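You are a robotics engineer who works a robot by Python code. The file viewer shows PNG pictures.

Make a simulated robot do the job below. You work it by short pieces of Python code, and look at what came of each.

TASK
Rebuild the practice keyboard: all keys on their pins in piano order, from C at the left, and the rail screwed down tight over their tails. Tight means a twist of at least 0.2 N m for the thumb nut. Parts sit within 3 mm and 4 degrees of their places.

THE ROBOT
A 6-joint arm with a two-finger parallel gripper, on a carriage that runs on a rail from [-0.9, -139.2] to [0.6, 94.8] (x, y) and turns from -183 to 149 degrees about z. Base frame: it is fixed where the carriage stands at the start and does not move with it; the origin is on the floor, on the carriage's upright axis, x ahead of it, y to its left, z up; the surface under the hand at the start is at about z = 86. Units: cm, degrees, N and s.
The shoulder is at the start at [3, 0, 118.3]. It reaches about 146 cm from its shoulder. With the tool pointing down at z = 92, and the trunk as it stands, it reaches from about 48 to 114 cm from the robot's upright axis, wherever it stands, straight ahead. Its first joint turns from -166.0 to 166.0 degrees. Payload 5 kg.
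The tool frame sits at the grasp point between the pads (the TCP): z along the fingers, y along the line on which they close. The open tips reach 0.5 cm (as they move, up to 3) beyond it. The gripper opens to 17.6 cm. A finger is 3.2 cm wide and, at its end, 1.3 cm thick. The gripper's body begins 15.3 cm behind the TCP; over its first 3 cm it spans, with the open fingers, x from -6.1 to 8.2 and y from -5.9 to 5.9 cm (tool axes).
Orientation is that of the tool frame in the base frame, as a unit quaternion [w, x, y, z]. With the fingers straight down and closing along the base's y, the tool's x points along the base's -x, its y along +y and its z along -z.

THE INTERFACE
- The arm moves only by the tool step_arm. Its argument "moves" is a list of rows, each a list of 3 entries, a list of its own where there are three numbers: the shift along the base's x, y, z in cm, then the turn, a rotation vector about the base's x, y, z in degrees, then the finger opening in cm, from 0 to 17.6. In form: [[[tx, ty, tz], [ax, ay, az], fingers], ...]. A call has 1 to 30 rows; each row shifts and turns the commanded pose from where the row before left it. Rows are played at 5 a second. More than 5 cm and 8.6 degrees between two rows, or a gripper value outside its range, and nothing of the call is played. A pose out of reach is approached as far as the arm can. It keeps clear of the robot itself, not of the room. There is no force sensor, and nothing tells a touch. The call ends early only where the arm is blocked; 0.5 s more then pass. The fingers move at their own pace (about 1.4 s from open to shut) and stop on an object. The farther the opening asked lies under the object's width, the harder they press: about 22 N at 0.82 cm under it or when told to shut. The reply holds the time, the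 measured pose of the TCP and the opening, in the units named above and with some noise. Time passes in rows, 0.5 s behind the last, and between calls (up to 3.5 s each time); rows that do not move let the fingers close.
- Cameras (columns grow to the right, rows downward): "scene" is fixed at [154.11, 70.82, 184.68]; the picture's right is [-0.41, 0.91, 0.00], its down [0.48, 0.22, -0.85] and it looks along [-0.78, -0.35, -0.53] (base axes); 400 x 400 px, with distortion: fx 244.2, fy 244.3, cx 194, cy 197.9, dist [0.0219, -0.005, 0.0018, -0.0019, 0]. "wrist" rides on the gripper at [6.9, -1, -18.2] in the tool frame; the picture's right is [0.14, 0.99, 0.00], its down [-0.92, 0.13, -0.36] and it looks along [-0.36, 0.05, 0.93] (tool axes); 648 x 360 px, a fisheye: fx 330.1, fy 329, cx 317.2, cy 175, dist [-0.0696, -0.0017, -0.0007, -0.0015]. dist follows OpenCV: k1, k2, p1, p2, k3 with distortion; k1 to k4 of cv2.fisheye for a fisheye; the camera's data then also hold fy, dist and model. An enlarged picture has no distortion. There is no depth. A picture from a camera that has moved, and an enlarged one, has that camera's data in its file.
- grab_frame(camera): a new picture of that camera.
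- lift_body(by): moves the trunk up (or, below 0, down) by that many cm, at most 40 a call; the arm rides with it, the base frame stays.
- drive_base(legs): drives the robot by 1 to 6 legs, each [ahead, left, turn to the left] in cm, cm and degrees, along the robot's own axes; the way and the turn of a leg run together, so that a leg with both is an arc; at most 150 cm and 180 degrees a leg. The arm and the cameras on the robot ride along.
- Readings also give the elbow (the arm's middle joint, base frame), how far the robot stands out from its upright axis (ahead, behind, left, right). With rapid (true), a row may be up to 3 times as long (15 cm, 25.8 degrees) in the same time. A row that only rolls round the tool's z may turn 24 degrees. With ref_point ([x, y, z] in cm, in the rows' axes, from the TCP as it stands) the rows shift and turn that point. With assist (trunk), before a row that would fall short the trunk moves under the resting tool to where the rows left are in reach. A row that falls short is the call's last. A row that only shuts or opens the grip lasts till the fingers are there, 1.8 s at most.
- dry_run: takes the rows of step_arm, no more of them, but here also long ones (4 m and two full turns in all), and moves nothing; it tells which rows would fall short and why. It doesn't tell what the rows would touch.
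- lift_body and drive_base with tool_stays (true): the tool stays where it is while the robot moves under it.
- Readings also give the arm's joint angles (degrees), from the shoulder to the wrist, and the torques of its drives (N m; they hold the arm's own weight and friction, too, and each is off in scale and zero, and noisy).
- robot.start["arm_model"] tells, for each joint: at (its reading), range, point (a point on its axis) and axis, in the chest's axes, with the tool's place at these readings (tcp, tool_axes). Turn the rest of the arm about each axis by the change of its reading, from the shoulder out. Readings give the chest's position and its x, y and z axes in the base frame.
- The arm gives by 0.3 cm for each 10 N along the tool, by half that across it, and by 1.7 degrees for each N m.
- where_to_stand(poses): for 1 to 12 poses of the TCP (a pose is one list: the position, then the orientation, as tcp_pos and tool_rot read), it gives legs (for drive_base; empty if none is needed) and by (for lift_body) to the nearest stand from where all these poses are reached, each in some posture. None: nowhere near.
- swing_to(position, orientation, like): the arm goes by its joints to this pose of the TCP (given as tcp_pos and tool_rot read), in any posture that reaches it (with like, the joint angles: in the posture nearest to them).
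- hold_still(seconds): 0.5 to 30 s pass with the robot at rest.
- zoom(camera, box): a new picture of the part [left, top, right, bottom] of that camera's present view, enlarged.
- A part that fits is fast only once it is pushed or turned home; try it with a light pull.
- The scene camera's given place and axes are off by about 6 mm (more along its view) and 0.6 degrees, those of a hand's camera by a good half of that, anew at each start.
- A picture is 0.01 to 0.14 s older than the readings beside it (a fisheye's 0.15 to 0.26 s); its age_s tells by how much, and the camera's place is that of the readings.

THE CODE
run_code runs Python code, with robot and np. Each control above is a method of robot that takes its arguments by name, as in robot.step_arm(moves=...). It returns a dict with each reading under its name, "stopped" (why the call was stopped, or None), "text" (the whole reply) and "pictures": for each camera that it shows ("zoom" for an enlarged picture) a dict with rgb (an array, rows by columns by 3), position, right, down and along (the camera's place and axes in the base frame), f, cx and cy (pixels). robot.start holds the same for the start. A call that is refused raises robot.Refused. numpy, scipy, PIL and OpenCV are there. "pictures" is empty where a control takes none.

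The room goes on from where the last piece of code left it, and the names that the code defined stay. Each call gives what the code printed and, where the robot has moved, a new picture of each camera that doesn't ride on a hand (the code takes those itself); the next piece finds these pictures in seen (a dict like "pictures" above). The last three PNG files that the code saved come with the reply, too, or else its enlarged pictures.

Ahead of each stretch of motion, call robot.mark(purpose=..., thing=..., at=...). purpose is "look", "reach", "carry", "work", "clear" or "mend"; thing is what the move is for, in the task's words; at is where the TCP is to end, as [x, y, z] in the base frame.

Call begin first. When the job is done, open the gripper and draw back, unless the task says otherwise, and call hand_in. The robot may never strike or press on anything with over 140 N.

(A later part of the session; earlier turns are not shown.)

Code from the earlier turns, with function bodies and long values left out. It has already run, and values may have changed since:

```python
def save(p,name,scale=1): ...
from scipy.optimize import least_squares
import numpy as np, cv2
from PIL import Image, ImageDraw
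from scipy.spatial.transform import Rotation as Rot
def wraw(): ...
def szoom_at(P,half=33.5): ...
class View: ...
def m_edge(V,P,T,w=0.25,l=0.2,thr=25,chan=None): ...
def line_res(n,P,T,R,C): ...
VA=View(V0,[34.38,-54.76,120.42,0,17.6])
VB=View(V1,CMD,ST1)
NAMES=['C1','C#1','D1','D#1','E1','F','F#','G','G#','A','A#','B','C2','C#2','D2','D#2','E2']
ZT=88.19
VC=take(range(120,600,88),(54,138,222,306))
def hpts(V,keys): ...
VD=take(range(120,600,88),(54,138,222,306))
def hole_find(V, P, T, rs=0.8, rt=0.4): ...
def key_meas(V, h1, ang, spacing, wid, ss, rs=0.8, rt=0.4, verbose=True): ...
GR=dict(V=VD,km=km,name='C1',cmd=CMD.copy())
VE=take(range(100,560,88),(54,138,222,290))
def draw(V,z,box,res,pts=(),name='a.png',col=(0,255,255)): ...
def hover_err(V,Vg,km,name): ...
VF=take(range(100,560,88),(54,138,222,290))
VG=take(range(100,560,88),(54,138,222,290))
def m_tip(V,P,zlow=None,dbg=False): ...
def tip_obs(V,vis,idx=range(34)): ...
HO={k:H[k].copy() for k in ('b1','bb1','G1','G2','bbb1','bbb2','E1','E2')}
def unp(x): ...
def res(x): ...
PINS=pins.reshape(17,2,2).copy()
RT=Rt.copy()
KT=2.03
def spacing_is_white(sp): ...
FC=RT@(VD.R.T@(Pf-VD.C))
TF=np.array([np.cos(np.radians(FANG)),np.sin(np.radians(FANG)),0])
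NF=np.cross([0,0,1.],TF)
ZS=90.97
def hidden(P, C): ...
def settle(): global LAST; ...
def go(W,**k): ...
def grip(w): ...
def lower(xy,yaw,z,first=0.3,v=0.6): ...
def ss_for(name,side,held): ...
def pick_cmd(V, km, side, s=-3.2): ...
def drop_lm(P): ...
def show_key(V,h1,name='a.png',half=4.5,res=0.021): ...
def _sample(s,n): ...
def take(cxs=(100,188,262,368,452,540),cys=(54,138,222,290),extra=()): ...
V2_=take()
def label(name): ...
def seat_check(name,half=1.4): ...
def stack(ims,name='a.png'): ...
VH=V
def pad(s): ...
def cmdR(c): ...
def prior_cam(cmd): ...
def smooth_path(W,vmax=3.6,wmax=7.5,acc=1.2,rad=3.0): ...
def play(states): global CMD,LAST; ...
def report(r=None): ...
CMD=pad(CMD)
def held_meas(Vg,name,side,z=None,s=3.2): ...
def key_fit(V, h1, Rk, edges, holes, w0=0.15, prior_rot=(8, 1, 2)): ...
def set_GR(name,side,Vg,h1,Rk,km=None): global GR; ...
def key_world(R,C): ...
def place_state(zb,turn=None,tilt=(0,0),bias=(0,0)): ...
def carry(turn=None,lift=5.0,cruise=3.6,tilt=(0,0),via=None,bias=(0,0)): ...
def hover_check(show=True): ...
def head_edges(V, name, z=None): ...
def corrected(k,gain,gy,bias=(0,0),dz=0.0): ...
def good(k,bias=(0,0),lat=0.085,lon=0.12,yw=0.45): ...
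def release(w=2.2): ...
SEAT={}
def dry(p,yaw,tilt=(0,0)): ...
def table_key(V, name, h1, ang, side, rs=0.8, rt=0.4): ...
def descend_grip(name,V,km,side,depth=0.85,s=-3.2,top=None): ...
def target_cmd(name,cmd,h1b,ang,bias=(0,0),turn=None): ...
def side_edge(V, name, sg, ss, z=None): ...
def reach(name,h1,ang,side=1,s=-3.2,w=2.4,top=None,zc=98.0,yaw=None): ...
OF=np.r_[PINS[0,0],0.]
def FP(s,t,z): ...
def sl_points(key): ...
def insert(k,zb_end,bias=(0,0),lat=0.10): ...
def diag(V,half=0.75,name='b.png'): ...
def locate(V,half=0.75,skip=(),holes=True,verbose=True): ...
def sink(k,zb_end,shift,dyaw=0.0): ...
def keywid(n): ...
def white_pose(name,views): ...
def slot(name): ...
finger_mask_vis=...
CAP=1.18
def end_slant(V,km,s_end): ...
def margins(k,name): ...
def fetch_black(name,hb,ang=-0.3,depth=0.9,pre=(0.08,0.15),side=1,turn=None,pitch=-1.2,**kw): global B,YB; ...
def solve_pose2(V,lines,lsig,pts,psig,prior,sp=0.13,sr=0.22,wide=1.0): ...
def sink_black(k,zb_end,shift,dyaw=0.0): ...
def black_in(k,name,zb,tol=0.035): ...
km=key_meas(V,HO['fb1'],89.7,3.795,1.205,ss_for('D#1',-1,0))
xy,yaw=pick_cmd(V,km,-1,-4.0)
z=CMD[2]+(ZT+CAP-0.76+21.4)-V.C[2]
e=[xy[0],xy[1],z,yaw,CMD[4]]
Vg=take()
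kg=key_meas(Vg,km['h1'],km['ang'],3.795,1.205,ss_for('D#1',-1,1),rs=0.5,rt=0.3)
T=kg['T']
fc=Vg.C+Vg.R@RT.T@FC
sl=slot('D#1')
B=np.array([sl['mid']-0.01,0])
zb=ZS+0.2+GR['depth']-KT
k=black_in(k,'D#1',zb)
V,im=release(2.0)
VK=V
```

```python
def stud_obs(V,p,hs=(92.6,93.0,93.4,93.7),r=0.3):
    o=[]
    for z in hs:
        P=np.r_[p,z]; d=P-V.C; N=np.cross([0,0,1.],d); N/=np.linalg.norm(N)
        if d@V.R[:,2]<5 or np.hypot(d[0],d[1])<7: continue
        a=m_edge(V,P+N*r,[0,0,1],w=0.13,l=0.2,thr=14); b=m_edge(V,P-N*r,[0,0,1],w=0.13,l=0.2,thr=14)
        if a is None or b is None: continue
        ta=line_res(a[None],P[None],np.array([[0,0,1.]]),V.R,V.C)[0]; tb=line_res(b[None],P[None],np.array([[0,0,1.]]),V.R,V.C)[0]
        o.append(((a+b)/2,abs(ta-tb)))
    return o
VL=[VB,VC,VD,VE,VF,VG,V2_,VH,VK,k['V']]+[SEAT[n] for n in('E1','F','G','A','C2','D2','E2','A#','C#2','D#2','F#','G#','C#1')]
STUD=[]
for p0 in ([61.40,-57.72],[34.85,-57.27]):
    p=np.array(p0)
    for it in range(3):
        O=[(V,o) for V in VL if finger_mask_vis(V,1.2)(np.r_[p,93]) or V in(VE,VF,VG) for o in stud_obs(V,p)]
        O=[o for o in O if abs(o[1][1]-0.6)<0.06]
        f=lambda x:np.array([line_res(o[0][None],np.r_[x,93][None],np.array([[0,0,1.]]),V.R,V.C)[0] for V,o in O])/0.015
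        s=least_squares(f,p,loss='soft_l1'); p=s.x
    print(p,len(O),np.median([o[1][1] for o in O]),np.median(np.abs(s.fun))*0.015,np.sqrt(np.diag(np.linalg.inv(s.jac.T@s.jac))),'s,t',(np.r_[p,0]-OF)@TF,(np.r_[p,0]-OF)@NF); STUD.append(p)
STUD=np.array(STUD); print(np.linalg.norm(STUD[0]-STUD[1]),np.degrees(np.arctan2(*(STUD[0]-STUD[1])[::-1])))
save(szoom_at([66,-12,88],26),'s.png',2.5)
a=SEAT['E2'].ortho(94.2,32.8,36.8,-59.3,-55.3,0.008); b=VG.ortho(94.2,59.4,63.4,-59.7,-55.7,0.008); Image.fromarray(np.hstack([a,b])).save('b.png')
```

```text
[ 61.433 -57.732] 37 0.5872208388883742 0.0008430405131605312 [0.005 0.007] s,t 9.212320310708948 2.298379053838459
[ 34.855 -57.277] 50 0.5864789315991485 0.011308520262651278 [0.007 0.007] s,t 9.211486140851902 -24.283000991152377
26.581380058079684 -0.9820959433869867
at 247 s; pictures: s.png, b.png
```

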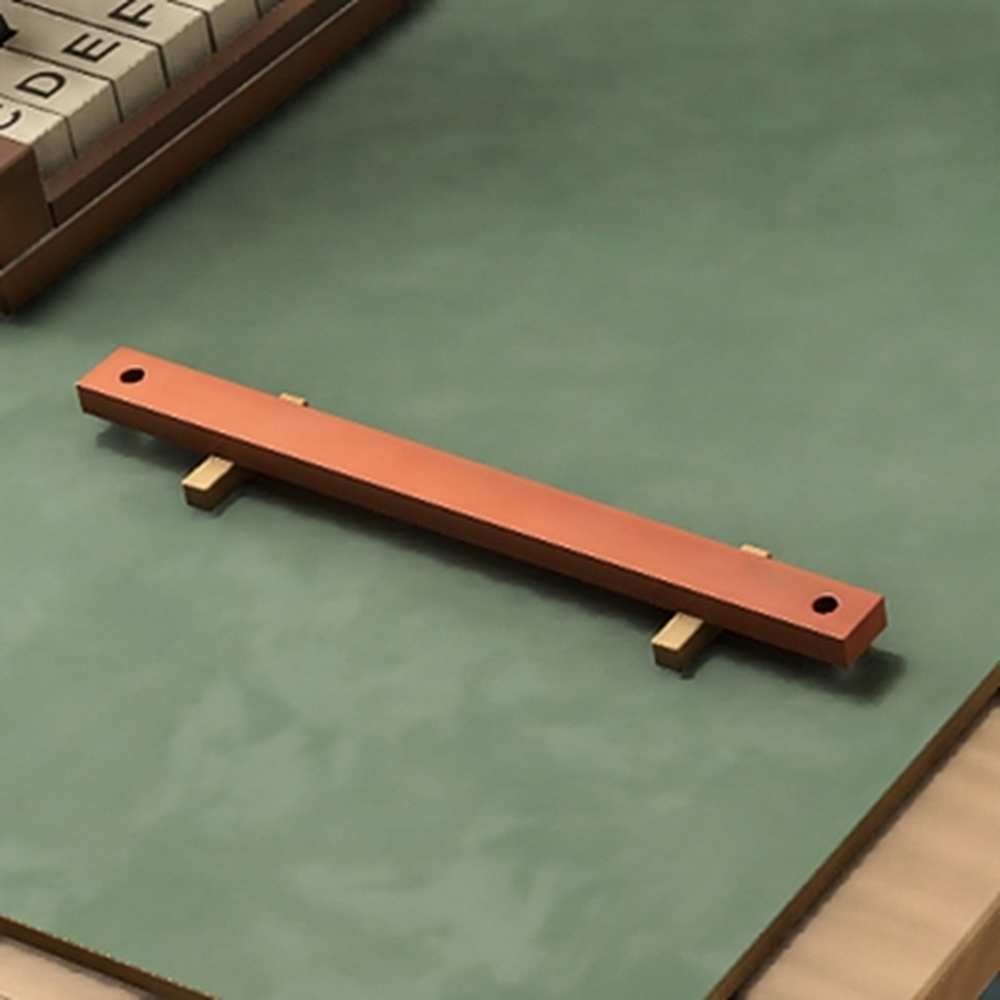

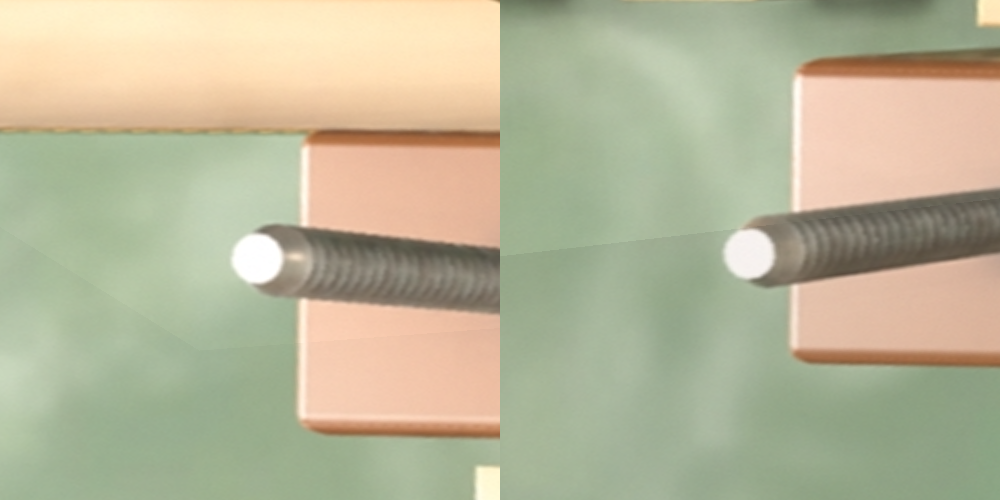

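```python
robot.mark(purpose='reach',thing='rail',at=[66.0,-12.4,90.8])
c=CMD.copy()
go([[c[0],c[1],99,c[3],2.0],[58.5,-37,100,89.2,3.6],[65.7,-17.5,99.6,89.5,3.6],[65.9,-15.4,98.0,89.5,3.6]],vmax=4.2,acc=1.4,rad=2.5)
V=take(cxs=(262,368)); VRa=V
draw(V,88.4,(61.5,70.5,-29,4),0.025,[],'a.png')
```

```text
t 250.6 cmd [ 65.9 -15.4  98.   89.5   3.6   0.    0. ] tcp-cmd [-0.28 -0.4   0.11] roterr [ 0.081  0.081 -0.31 ] w 3.62 tq [-0.77, -45.1, -1.19, -14.43, -0.01, -0.1, -0.07] chest z 108.23
at 251 s; pictures: scene, a.png
```

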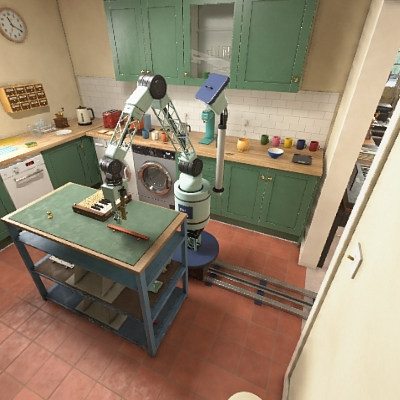

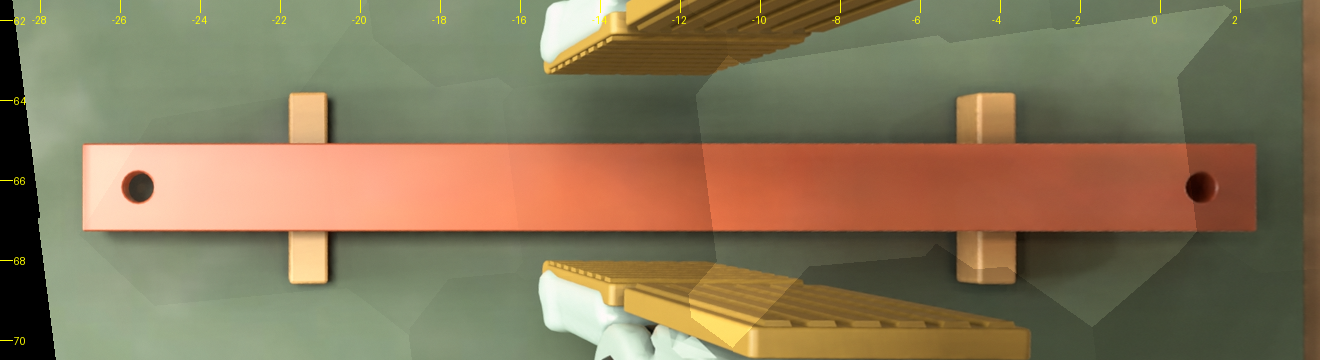

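```python
lib22='''
def circle_m(V,P,r,w=0.15,n=24,thr=12,arc=(0,360),chan=None):
    P=np.array(P,float)
    for it in range(3):
        Q=[]
        for a in np.radians(np.linspace(arc[0],arc[1],n,endpoint=False)):
            u=np.array([np.cos(a),np.sin(a),0]); m=m_edge(V,P+r*u,np.array([-u[1],u[0],0]),w=w if it==0 else 0.07,l=0.05,thr=thr,chan=chan)
            if m is not None: Q.append(V.back(m,P[2])[:2])
        if len(Q)<6: return None
        Q=np.array(Q); f=lambda x:np.r_[(np.linalg.norm(Q-x[:2],axis=1)-x[2])/0.012,(x[2]-r)/0.02]
        s=least_squares(f,np.r_[P[:2],r],loss='soft_l1'); s=least_squares(f,s.x,loss='cauchy'); P[:2]=s.x[:2]; rr=s.x[2]
    return P,rr,np.mean(np.abs(s.fun)<2.5),len(Q)
def rail_meas(V,c,ang,ss,w0=0.5):
    c=np.array(c,float); wid=2.18
    for it in range(3):
        T=np.array([np.cos(np.radians(ang)),np.sin(np.radians(ang)),0]);N=np.cross([0,0,1.],T); E=[]
        for s in ss:
            for sg in(-1,1):
                m=m_edge(V,c+T*s+N*sg*wid/2,T,w=w0 if it==0 else 0.1,l=0.2,thr=18,chan=(1,-1,0))
                if m is not None: Q=V.back(m,c[2])-c; E.append((Q@T,sg,Q@N))
        E=np.array(E); f=lambda x:(E[:,2]-x[0]-x[1]*E[:,0]-E[:,1]*x[2]/2)/0.012
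        s=least_squares(f,[0,0,wid],loss='soft_l1'); s=least_squares(f,s.x,loss='cauchy'); x=s.x
        c=c+N*x[0]; ang+=np.degrees(np.arctan(x[1])); wid=x[2]
    T=np.array([np.cos(np.radians(ang)),np.sin(np.radians(ang)),0]);N=np.cross([0,0,1.],T)
    ends=[]
    for s_ in(-14.67,14.67):
        m=m_edge(V,c+T*s_,N,w=0.5,l=0.3,thr=14,chan=(1,-1,0)); ends.append(np.nan if m is None else (V.back(m,c[2])-c)@T)
    hs=[]
    for e,sg in zip(ends,(-1,1)):
        h=None if not np.isfinite(e) else circle_m(V,c+T*(e-sg*1.38),0.4,thr=8)
        hs.append(None if h is None else ((h[0]-c)@T,(h[0]-c)@N,h[1],h[2]))
    print('rail c',c,'ang %.2f wid %.3f'%(ang,wid),'ends',np.round(ends,3),'holes',[None if h is None else np.round(h,3) for h in hs],'inl %.2f'%np.mean(np.abs(s.fun)<2.5),len(E))
    return dict(c=c,ang=ang,T=T,wid=wid,ends=ends,holes=hs)
'''
open('lib22.py','w').write(lib22); exec(lib22)
rm=rail_meas(V,[66.18,-12.26,88.4],90.0,np.arange(-14,14.1,1.0))
sp=rm['holes'][1][0]-rm['holes'][0][0]; ztop=V.C[2]-(V.C[2]-88.4)*26.581/sp; print('spacing',sp,'top',ztop)
rm=rail_meas(V,V.back(V.n(rm['c']),ztop),rm['ang'],np.arange(-14,14.1,1.0),0.2)
cen=rm['c']+rm['T']*(rm['holes'][1][0]+rm['holes'][0][0])/2; RLEN=rm['ends'][1]-rm['ends'][0]; RW=rm['wid']
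xy,yaw=pick_cmd(V,dict(h1=cen,T=rm['T'],ang=rm['ang']),1,0.0); z=CMD[2]+(ztop-0.8+21.4)-V.C[2]; print(xy,yaw,z,RLEN)
assert abs(z-90.95)<0.3 and abs(xy[0]-66.1)<0.5
e=[xy[0],xy[1],z,yaw,3.6]
play(list(smooth_path([CMD,[xy[0],xy[1],94.3,yaw,3.6],e],vmax=2.2,acc=0.8,rad=1.5))+[e])
grip(0.0)
Vg=take(cxs=(262,368))
fc=Vg.C+Vg.R@RT.T@FC; fc[2]=ztop
rg=rail_meas(Vg,fc,rm['ang'],list(np.arange(-9,-2.4,0.6))+list(np.arange(3,14.1,0.8)),0.3)
draw(Vg,ztop,(61.5,70.5,-29,4),0.025,[],'a.png')
```

```text
rail c [ 66.17 -12.26  88.4 ] ang 89.99 wid 2.196 ends [-14.696  14.65 ] holes [array([-13.312,   0.004,   0.402,   1.   ]), array([13.267, -0.001,  0.373,  1.   ])] inl 1.00 58
spacing 26.5797292936866 top 88.39867693624271
rail c [ 66.17  -12.26   88.399] ang 89.99 wid 2.196 ends [-14.697  14.651] holes [array([-13.313,   0.004,   0.402,   1.   ]), array([13.268, -0.001,  0.373,  1.   ])] inl 1.00 58
[ 66.164 -12.272] 89.70162752742851 90.92377193536686 29.347426867042387
t 253.5 cmd [ 66.164 -12.272  90.924  89.702   0.      0.      0.   ] tcp-cmd [-0.234 -0.238  0.156] roterr [-0.08   0.243 -0.026] w 2.2 tq [0.16, -47.65, -1.39, -12.75, -0.54, -0.17, 0.19] chest z 108.23
rail c [ 66.155 -12.282  88.399] ang 89.79 wid 2.188 ends [   nan 14.622] holes [None, array([13.245, -0.001,  0.372,  1.   ])] inl 1.00 49
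at 254 s; pictures: scene, a.png
```

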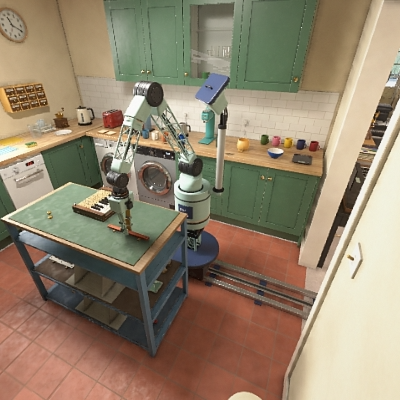

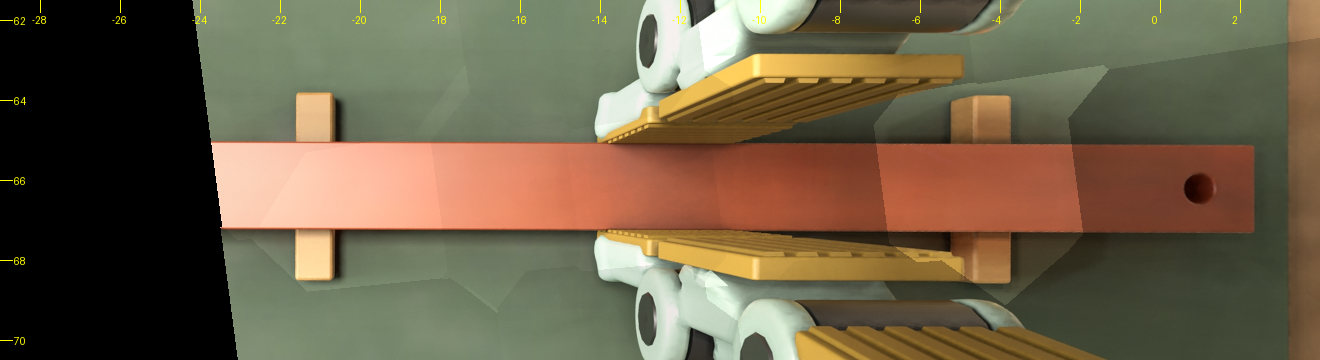

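```python
RTH=1.2; SDIR=np.degrees(np.arctan2(*(STUD[0]-STUD[1])[::-1]))
hR=rg['c']+rg['T']*(rg['holes'][1][0]+0.02); T=rg['T']
RG=dict(V=Vg,h=hR,T=T,hc=Vg.R.T@(hR-Vg.C),Rc=Vg.R.T@np.c_[T,np.cross([0,0,1.],T),[0,0,1.]],rg=rg)
def rail_world(R,C):
    h=C+R@RG['hc']; Rk=R@RG['Rc']; hb=h-Rk[:,2]*RTH; h2=hb-Rk[:,0]*26.581
    return dict(h=h,hL=hb,hR=h2,mid=(hb+h2)/2,T=Rk[:,0],ang=np.degrees(np.arctan2(Rk[1,0],Rk[0,0])),up=Rk[:,2])
c1=CMD.copy()
for it in range(3):
    w=rail_world(*prior_cam(c1)); c1[3]+=(SDIR-w['ang']+180)%360-180
    w=rail_world(*prior_cam(c1)); c1[:3]+=np.r_[STUD.mean(0),94.9]-w['mid']
c1[:2]+=[0.15,0.22]; print(c1)
robot.mark(purpose='carry',thing='rail',at=[float(c1[0]),float(c1[1]),float(c1[2]-3.2)])
c0=CMD.copy()
def L(t,z,u):
    c=c0+(c1-c0)*t; c[2]=z; c[3]=c0[3]+(c1[3]-c0[3])*u; return c
go([L(0,c0[2]+5,0),L(0.2,c1[2]+2.8,0.17),L(0.97,c1[2]+2.6,0.97),c1],vmax=4.0,wmax=8.0,acc=1.3,rad=2.5)
def rail_check():
    V=take(); locate(V,1.15)
    VV=View(V.pics); VV.R,VV.C=RG['V'].R,RG['V'].C
    r2=rail_meas(VV,RG['rg']['c'],RG['rg']['ang'],list(np.arange(-9,-2.4,0.6))+list(np.arange(3,11,0.8)),0.15)
    w=rail_world(V.R,V.C); w['eL']=w['hL'][:2]-STUD[0]; w['eR']=w['hR'][:2]-STUD[1]; w['V']=V
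    print('err L',w['eL'],'R',w['eR'],'yaw %.2f'%(w['ang']-SDIR),'under z %.2f %.2f'%(w['hL'][2],w['hR'][2]))
    return w
w=rail_check()
draw(w['V'],ZS,(35,70,-66,-42),0.027,[o[0] for o in tip_obs(w['V'],lambda P:True)],'a.png')
save(szoom_at([48,-57,94],30),'s.png',2.5)
```

```text
[ 48.33  -57.294  98.625  -1.072   0.      0.      0.   ]
t 257.9 cmd [ 48.33  -57.294  98.625  -1.072   0.      0.      0.   ] tcp-cmd [-0.28  -0.396  0.215] roterr [ 0.001  0.115 -0.189] w 2.2 tq [-0.83, -50.36, -2.88, -17.22, -0.56, 0.03, -0.01] chest z 108.23
locate 0 2 0 0 res 0.20 inl 1.00 off [-0.034  0.001 -0.029] [-0.019  0.074  0.024] sd [0.1   0.161 0.109]
rail c [ 66.166 -12.282  88.399] ang 89.81 wid 2.189 ends [  nan 14.62] holes [None, array([13.247,  0.001,  0.38 ,  1.   ])] inl 1.00 42
err L [0.087 0.222] R [0.088 0.211] yaw 0.02 under z 94.84 94.88
at 258 s; pictures: scene, a.png, s.png
```

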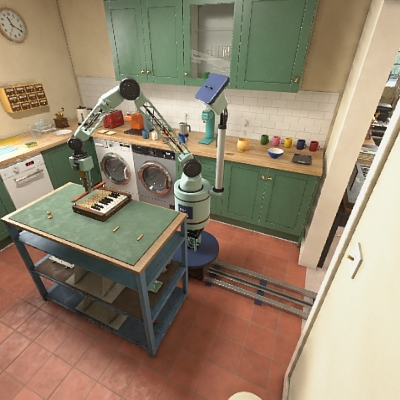

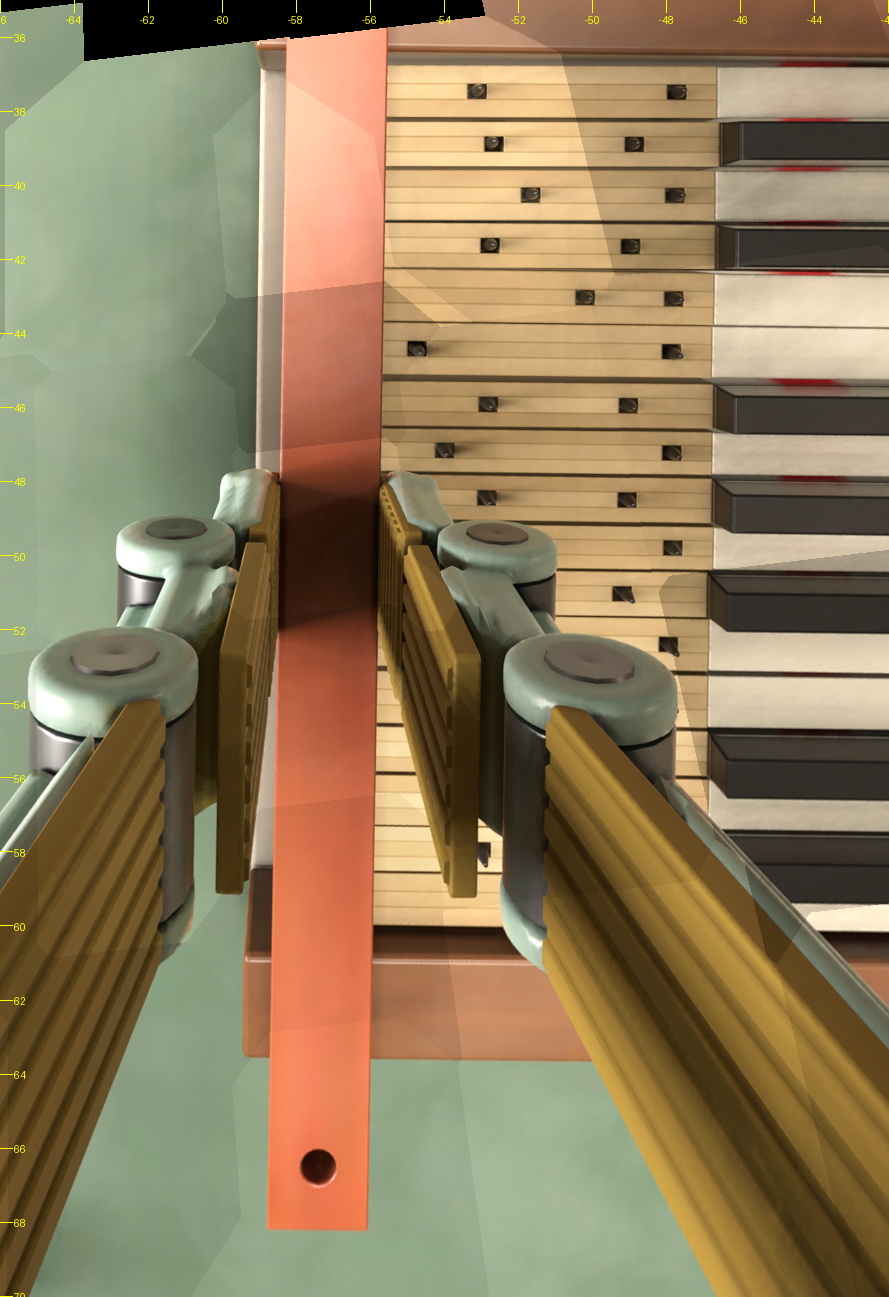

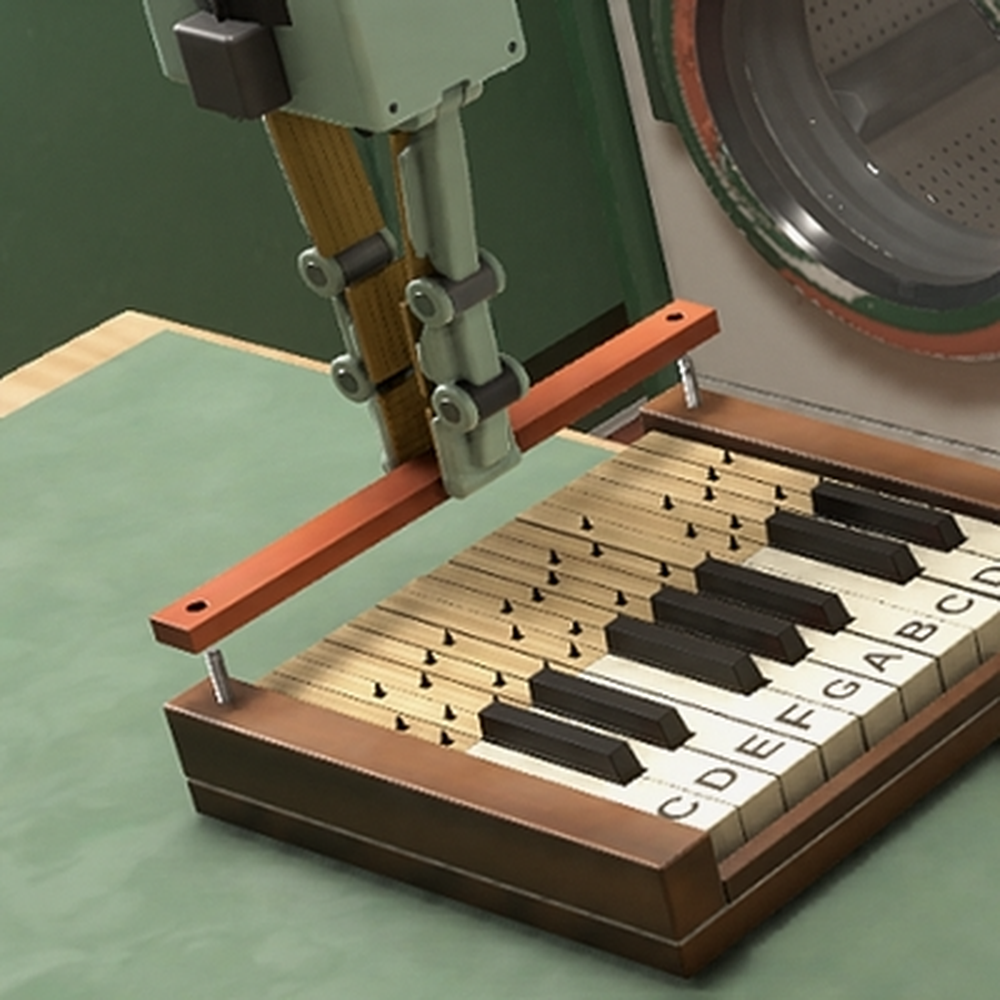

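```python
lib23='''
def hole_box(V,P,w=0.16):
    P=np.array(P,float)
    for it in range(2):
        es=[];et=[]
        for sg in(-1,1):
            for u in(-0.13,0,0.13):
                m=m_edge(V,P+TF*sg*0.252+NF*u,NF,w=w if it==0 else 0.07,l=0.03,thr=40)
                if m is not None: es.append(((V.back(m,P[2])-P)@TF-sg*0.252,sg))
            for u in(-0.18,0,0.18):
                m=m_edge(V,P+NF*sg*0.205+TF*u,TF,w=w if it==0 else 0.07,l=0.03,thr=40)
                if m is not None: et.append(((V.back(m,P[2])-P)@NF-sg*0.205,sg))
        if len(es)<3 or len(et)<3: return None
        es=np.array(es);et=np.array(et); P=P+TF*np.median(es[:,0])+NF*np.median(et[:,0])
    if np.median(np.abs(es[:,0]-np.median(es[:,0])))>0.02 or np.median(np.abs(et[:,0]-np.median(et[:,0])))>0.02: return None
    return P
def locate_h(V,half=1.15,verbose=True,init=None):
    fv=finger_mask_vis(V,half); pr=prior_cam(V.cmd)
    if init is not None: V.C=pr[1]+init
    for it in range(4):
        Hs=[]
        for i,P in HM.items():
            if (P-V.C)@V.R[:,2]<5 or (it<2 and not fv(P)): continue
            if it==0:
                h=hole_find(V,P,TF,0.4,0.4)
                if h is not None: h=hole_box(V,h)
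            else: h=hole_box(V,P,0.12)
            if h is not None and (it<2 or np.linalg.norm(h-P)<0.06): Hs.append((P,V.n(h)))
        Tp=[o[:2] for o in tip_obs(V,lambda P:(P-V.C)@V.R[:,2]>5 and fv(P))] if it>0 else []
        L=[]
        if it>0:
            pts,D=sl_points('L_out')
            for P in pts:
                if (P-V.C)@V.R[:,2]>5 and (fv(P) or it>1):
                    m=m_edge(V,P,D,w=0.15 if it<2 else 0.08,l=0.2,thr=18)
                    if m is not None: L.append((P,D,m))
        st=solve_pose2(V,L,[0.03]*len(L),Hs+Tp,[0.015]*len(Hs)+[0.01]*len(Tp),pr,sp=0.25)
    d=V.R@RT.T@np.array([-7,0.75,22.5]); J=np.c_[-np.array([[0,-d[2],d[1]],[d[2],0,-d[0]],[-d[1],d[0],0]]),np.eye(3)]
    V.sd=np.sqrt(np.diag(J@V.cov@J.T))
    if verbose: print('locate_h',len(Hs),len(Tp),len(L),'res %.2f inl %.2f'%st,'off',V.C-pr[1],np.degrees(Rot.from_matrix(V.R@pr[0].T).as_rotvec()),'sd',V.sd)
    return V
'''
open('lib23.py','w').write(lib23); exec(lib23)
HM={}
for i,p in enumerate(PINS.reshape(-1,2)):
    hs=[]
    for VV in (VK,SEAT['C#1'],SEAT['G#']):
        if i//2==3 and VV is not VK: continue
        if i//2==1 and VV is SEAT['G#']: continue
        h=hole_box(VV,np.r_[p,ZS],0.17)
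        if h is not None and np.linalg.norm(h[:2]-p)<0.17: hs.append(h)
    if hs: HM[i]=np.mean(hs,0); print(NAMES[i//2],i%2,[np.round(h[:2]-p,3).tolist() for h in hs])
V=w['V']; V.R,V.C=prior_cam(V.cmd); locate_h(V,init=np.array([-0.2,-0.3,0]))
w2=rail_world(V.R,V.C); print(w2['hL'][:2]-STUD[0],w2['hR'][:2]-STUD[1],w2['ang']-SDIR,w2['hL'][2],w2['hR'][2])
```

```text
C1 0 [[-0.04, 0.055], [-0.031, 0.023]]
C1 1 [[-0.045, 0.065], [-0.042, 0.029], [-0.036, 0.027]]
C#1 0 [[-0.022, 0.013], [-0.02, -0.019]]
C#1 1 [[-0.016, 0.018], [-0.028, -0.013]]
D1 0 [[0.049, 0.058], [0.052, 0.03]]
D1 1 [[0.045, 0.063]]
D#1 0 [[0.043, 0.002]]
D#1 1 [[0.033, 0.003]]
E1 0 [[0.03, 0.005]]
E1 1 [[0.022, 0.007]]
F 0 [[-0.006, 0.013]]
F 1 [[-0.017, 0.01]]
F# 0 [[0.034, -0.071], [0.024, -0.093]]
F# 1 [[0.039, -0.069], [0.03, -0.1]]
G 0 [[0.056, 0.105], [0.05, 0.074], [0.052, 0.044]]
G 1 [[0.056, 0.094], [0.042, 0.07], [0.052, 0.071]]
G# 0 [[0.029, 0.033], [0.024, 0.003], [0.033, 0.005]]
G# 1 [[0.025, 0.028], [0.011, 0.002], [0.02, 0.003]]
A 0 [[0.033, 0.031], [0.019, 0.006]]
A 1 [[0.023, 0.02], [0.01, -0.002], [0.023, -0.002]]
A# 0 [[0.032, 0.03], [0.017, 0.007]]
A# 1 [[0.036, 0.032], [0.025, 0.004]]
B 0 [[-0.05, -0.019], [-0.065, -0.044]]
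B 1 [[-0.058, -0.028], [-0.067, -0.049]]
C2 0 [[0.015, 0.018], [-0.004, -0.005]]
C2 1 [[0.007, 0.014], [-0.011, -0.011]]
C#2 0 [[0.005, 0.017], [-0.018, -0.006]]
C#2 1 [[0.022, 0.013], [0.003, -0.013]]
D2 0 [[-0.017, 0.002], [-0.042, -0.021], [-0.011, -0.009]]
D2 1 [[0.001, 0.005], [-0.004, -0.024], [0.022, -0.008]]
D#2 0 [[-0.026, 0.087], [-0.038, 0.064], [-0.008, 0.084]]
D#2 1 [[0.005, 0.071], [0.003, 0.049], [0.03, 0.068]]
E2 0 [[-0.058, 0.02], [-0.073, -0.0], [-0.035, 0.015]]
E2 1 [[-0.02, 0.002], [-0.026, -0.014], [0.008, -0.0]]
locate_h 22 3 10 res 0.25 inl 0.97 off [-0.346 -0.429  0.043] [ 0.037 -0.075 -0.236] sd [0.007 0.007 0.019]
[-0.166 -0.279] [-0.164 -0.169] -0.23614633904958926 94.97034309175388 94.93571927160366
at 258 s; pictures: none, as the robot has not moved
```

```python
def rail_check(init=np.array([-0.3,-0.4,0])):
    V=take(); locate_h(V,init=init)
    VV=View(V.pics); VV.R,VV.C=RG['V'].R,RG['V'].C
    r2=rail_meas(VV,RG['rg']['c'],RG['rg']['ang'],list(np.arange(-9,-2.4,0.6))+list(np.arange(3,11,0.8)),0.15)
    w=rail_world(V.R,V.C); w['eL']=w['hL'][:2]-STUD[0]; w['eR']=w['hR'][:2]-STUD[1]; w['V']=V; w['r2']=r2
    print('err L',w['eL'],'R',w['eR'],'yaw %.2f'%(w['ang']-SDIR),'under z %.2f %.2f'%(w['hL'][2],w['hR'][2]))
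    return w
c=CMD.copy(); c[:3]+=[0.15,0.2,-0.45]; c[3]+=0.05
play([c]); settle(); report(); w=rail_check()
save(szoom_at([48,-57,94],26),'s.png',2.5)
```

```text
t 259.0 cmd [ 48.48  -57.094  98.175  -1.022   0.      0.      0.   ] tcp-cmd [-0.22  -0.476  0.075] roterr [ 0.001  0.115 -0.239] w 2.2 tq [-0.5, -50.53, -0.71, -14.67, -0.25, 0.29, 0.03] chest z 108.23
locate_h 22 3 8 res 0.29 inl 0.97 off [-0.307 -0.416 -0.011] [ 0.061 -0.075 -0.281] sd [0.007 0.007 0.019]
rail c [ 66.167 -12.282  88.399] ang 89.81 wid 2.192 ends [  nan 14.62] holes [None, array([13.247,  0.001,  0.38 ,  1.   ])] inl 1.00 42
err L [ 0.023 -0.061] R [0.026 0.046] yaw -0.23 under z 94.47 94.43
at 259 s; pictures: scene, s.png
```

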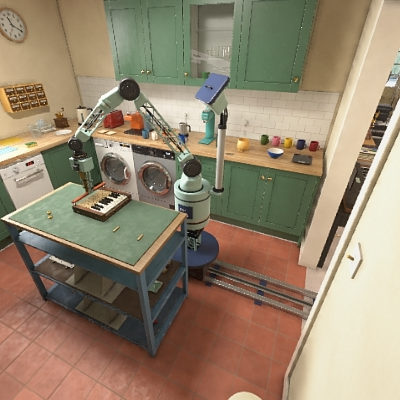

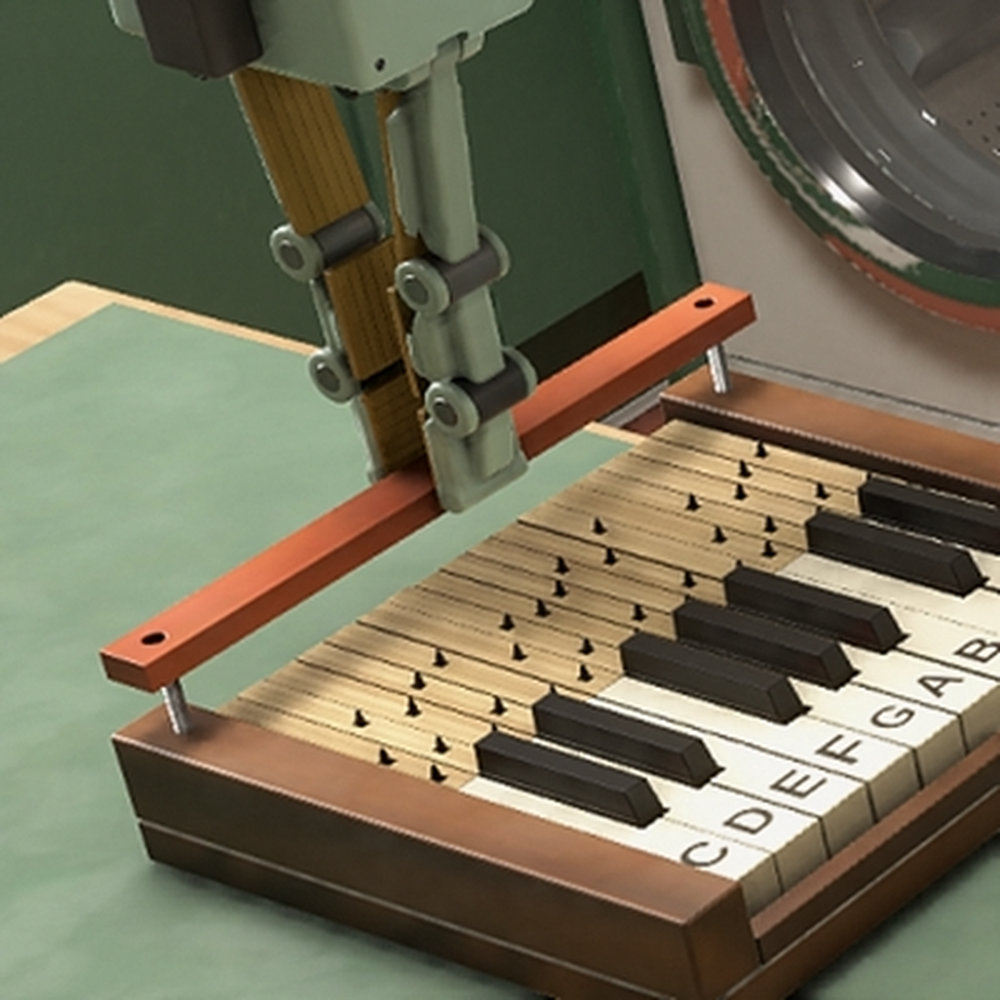

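```python
c=CMD.copy(); c[0]-=0.02; z=CMD[2]+91.77-94.45; S=[]
for zz in np.linspace(CMD[2],z,6)[1:]: c[2]=zz; S.append(c.copy())
play(S); settle(); report(); w=rail_check()
save(szoom_at([48,-57,93],26),'s.png',2.5)
draw(w['V'],w['h'][2],(35,66,-64,-50),0.024,[],'a.png')
```

```text
t 260.8 cmd [ 48.46  -57.094  95.495  -1.022   0.      0.      0.   ] tcp-cmd [-0.26  -0.426  0.155] roterr [ 0.116  0.114 -0.239] w 2.2 tq [0.67, -51.3, -1.98, -15.38, -0.36, 0.12, 0.28] chest z 108.23
locate_h 21 6 9 res 0.28 inl 1.00 off [-0.371 -0.407  0.004] [ 0.091 -0.101 -0.265] sd [0.005 0.005 0.017]
rail c [ 66.165 -12.282  88.399] ang 89.79 wid 2.190 ends [   nan 14.675] holes [None, array([13.317,  0.091,  0.36 ,  0.783])] inl 0.95 42
err L [-0.05  -0.034] R [-0.048  0.065] yaw -0.22 under z 91.81 91.76
at 261 s; pictures: scene, s.png, a.png
```

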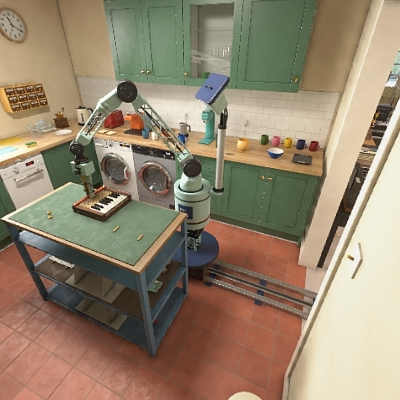

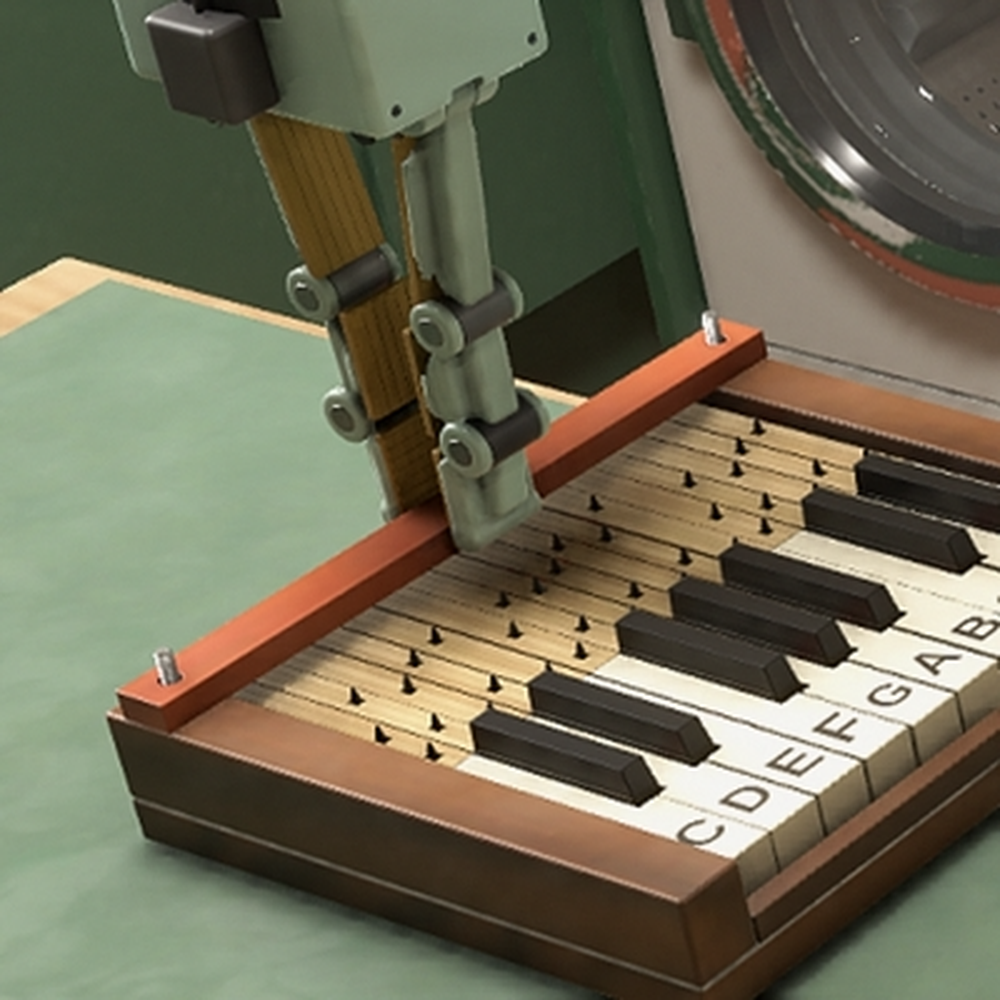

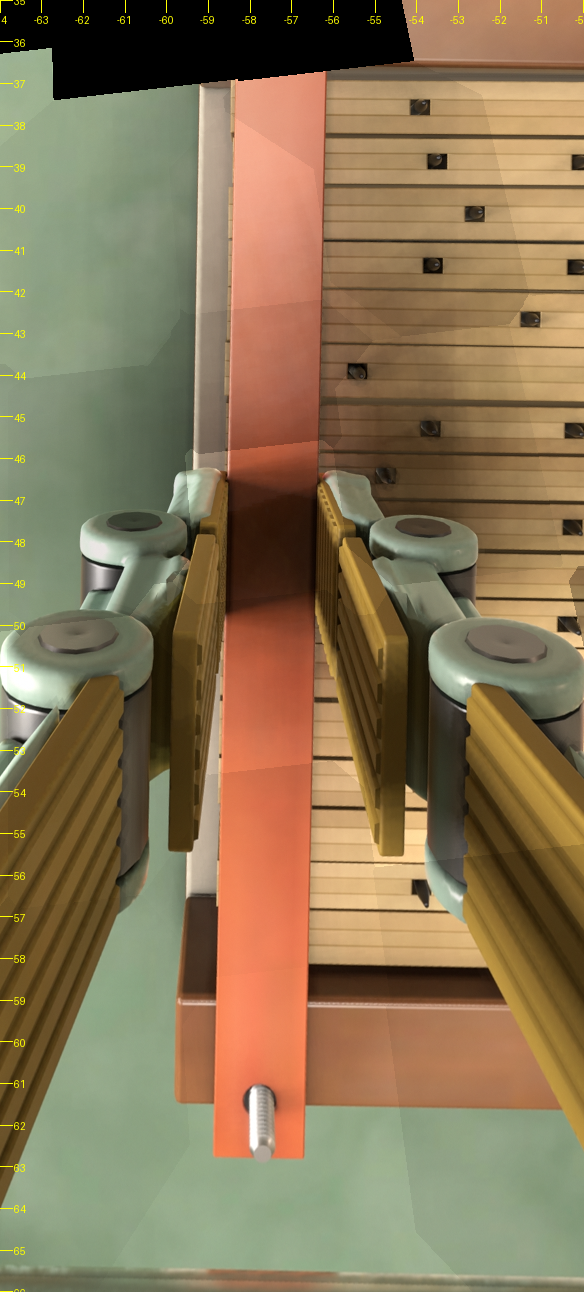

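```python
robot.mark(purpose='clear',thing='rail',at=[float(v) for v in CMD[:3]])
grip(3.4)
V=take(); locate_h(V,1.7,init=np.array([-0.35,-0.4,0])); VRL=V
sn=szoom_at([72,-71,87],8); save(sn,'s.png',2); print({k:v for k,v in sn.items() if k!='rgb'})
a=VA.ortho(87.7,68,76,-76.5,-65.5,0.016); b=VB.ortho(87.7,68,76,-76.5,-65.5,0.016)
Image.fromarray(np.hstack([a,b])).save('b.png')
for z in (92.8,92.9):
    T=np.array([np.cos(np.radians(SDIR)),np.sin(np.radians(SDIR)),0]); o=np.r_[STUD.mean(0),z]
    m=m_edge(V,o+T*14.67,np.cross([0,0,1.],T),w=0.4,l=0.3,thr=14,chan=(1,-1,0)); print(z,None if m is None else (V.back(m,z)-o)@T)
    r=rail_meas(V,o,SDIR,list(np.arange(-9,-2.4,0.6))+list(np.arange(3,14,0.8)),0.2)
```

```text
t 261.9 cmd [ 48.46  -57.094  95.495  -1.022   3.4     0.      0.   ] tcp-cmd [-0.27  -0.426  0.155] roterr [ 0.001  0.115 -0.239] w 3.41 tq [-1.07, -52.83, -1.69, -15.0, -0.37, -0.12, 0.09] chest z 108.23
locate_h 19 3 11 res 0.27 inl 0.98 off [-0.372 -0.395  0.005] [ 0.068 -0.067 -0.294] sd [0.006 0.007 0.017]
{'position': array([154.11,  70.82, 184.68]), 'right': array([-0.407,  0.913,  0.   ]), 'down': array([ 0.483,  0.215, -0.849]), 'along': array([-0.775, -0.345, -0.529]), 'f': 3787.5, 'cx': 2375.4, 'cy': -56.2, 'age_s': 0.113}
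92.8 14.854557399362017
rail c [ 48.144 -57.496  92.8  ] ang -1.18 wid 2.210 ends [   nan 14.854] holes [None, array([13.492,  0.07 ,  0.363,  0.652])] inl 0.96 50
92.9 14.748431191465988
rail c [ 48.144 -57.5    92.9  ] ang -1.19 wid 2.200 ends [   nan 14.749] holes [None, array([13.403,  0.079,  0.368,  0.64 ])] inl 0.96 50
at 262 s; pictures: scene, s.png, b.png
```

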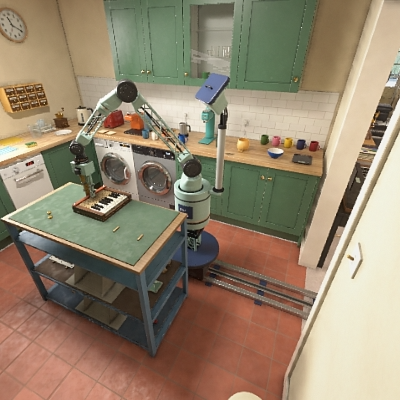

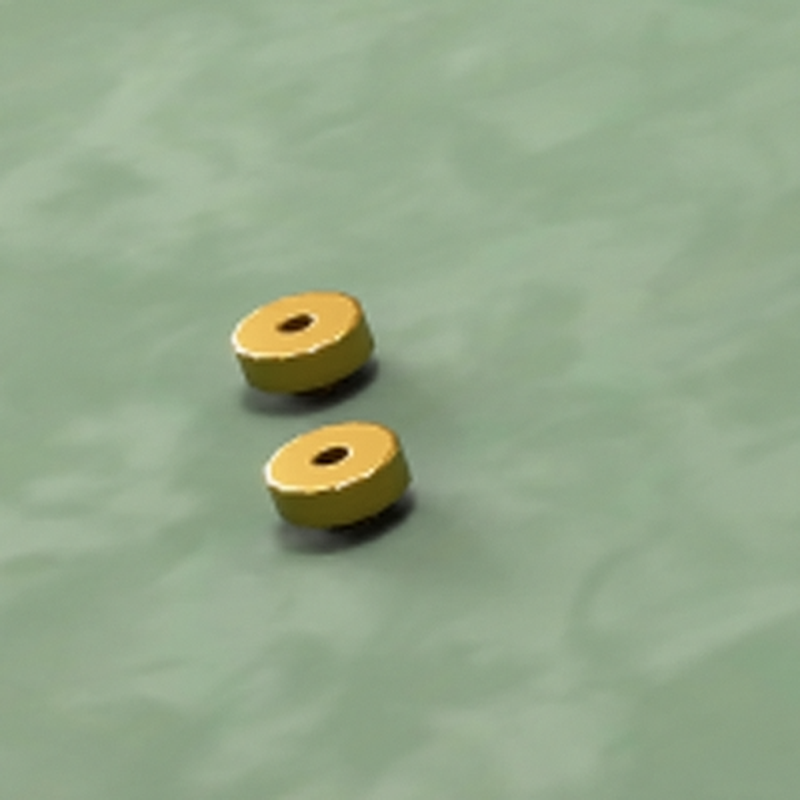

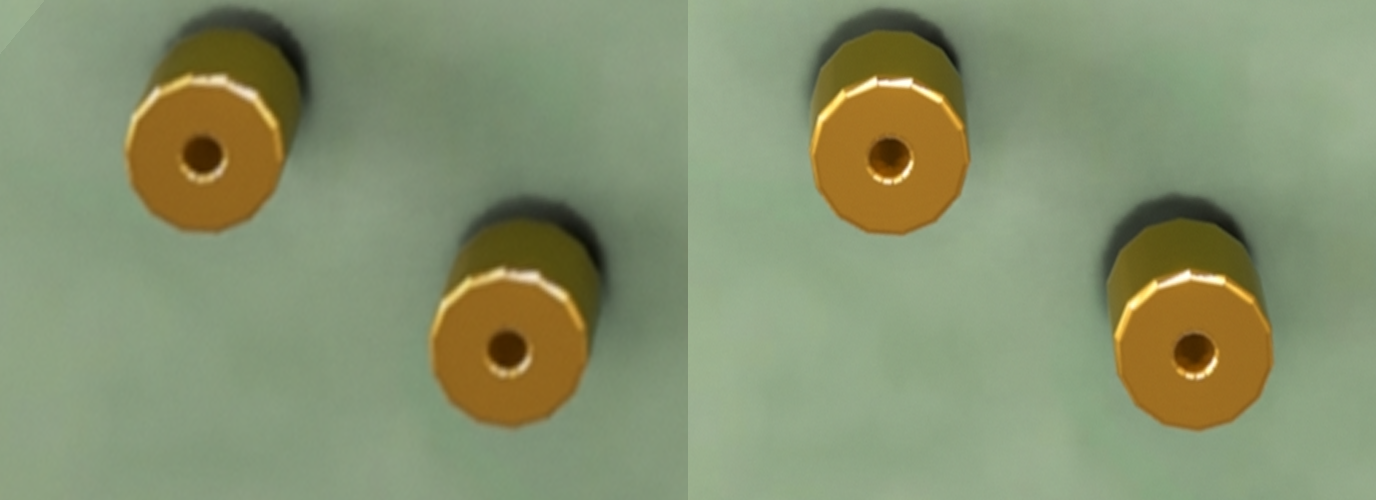

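```python
ZN=87.66; NH=1.5
def nut_meas(V,c,z=None,w=0.5):
    # centre and top height of a nut from its rim and its bore
    c=np.array(c,float); d=(c-V.C)[:2]; a0=np.degrees(np.arctan2(d[1],d[0]))
    h=circle_m(V,c,1.225,w=w,n=28,arc=(a0-85,a0+85),chan=(1,0,-1),thr=25)
    return h
robot.mark(purpose='reach',thing='thumb nut',at=[73.8,-68.15,90.2])
c=CMD.copy()
go([[c[0],c[1],99.3,c[3],3.4],[56,-60.5,100.3,15,3.8],[72.3,-67.5,97,57,3.8],[73.8,-68.12,92.8,60,3.8]],vmax=4.2,wmax=8.2,acc=1.4,rad=2.5)
V=take(); VN=V
draw(V,ZN,(68,78,-75,-63),0.011,[],'a.png')
save(wraw(),'w.png',2)
print(nut_meas(V,[73.8,-68.12,ZN]))
```

```text
t 265.3 cmd [ 73.8  -68.12  92.8   60.     3.8    0.     0.  ] tcp-cmd [-0.25 -0.4   0.02] roterr [-0.115  0.199 -0.254] w 3.82 tq [-0.8, -74.04, -1.17, -19.42, -0.08, -0.18, 0.12] chest z 108.23
(array([ 73.906, -68.103,  87.66 ]), np.float64(1.26916723431753), np.float64(1.0), 28)
at 265 s; pictures: scene, a.png, w.png
```

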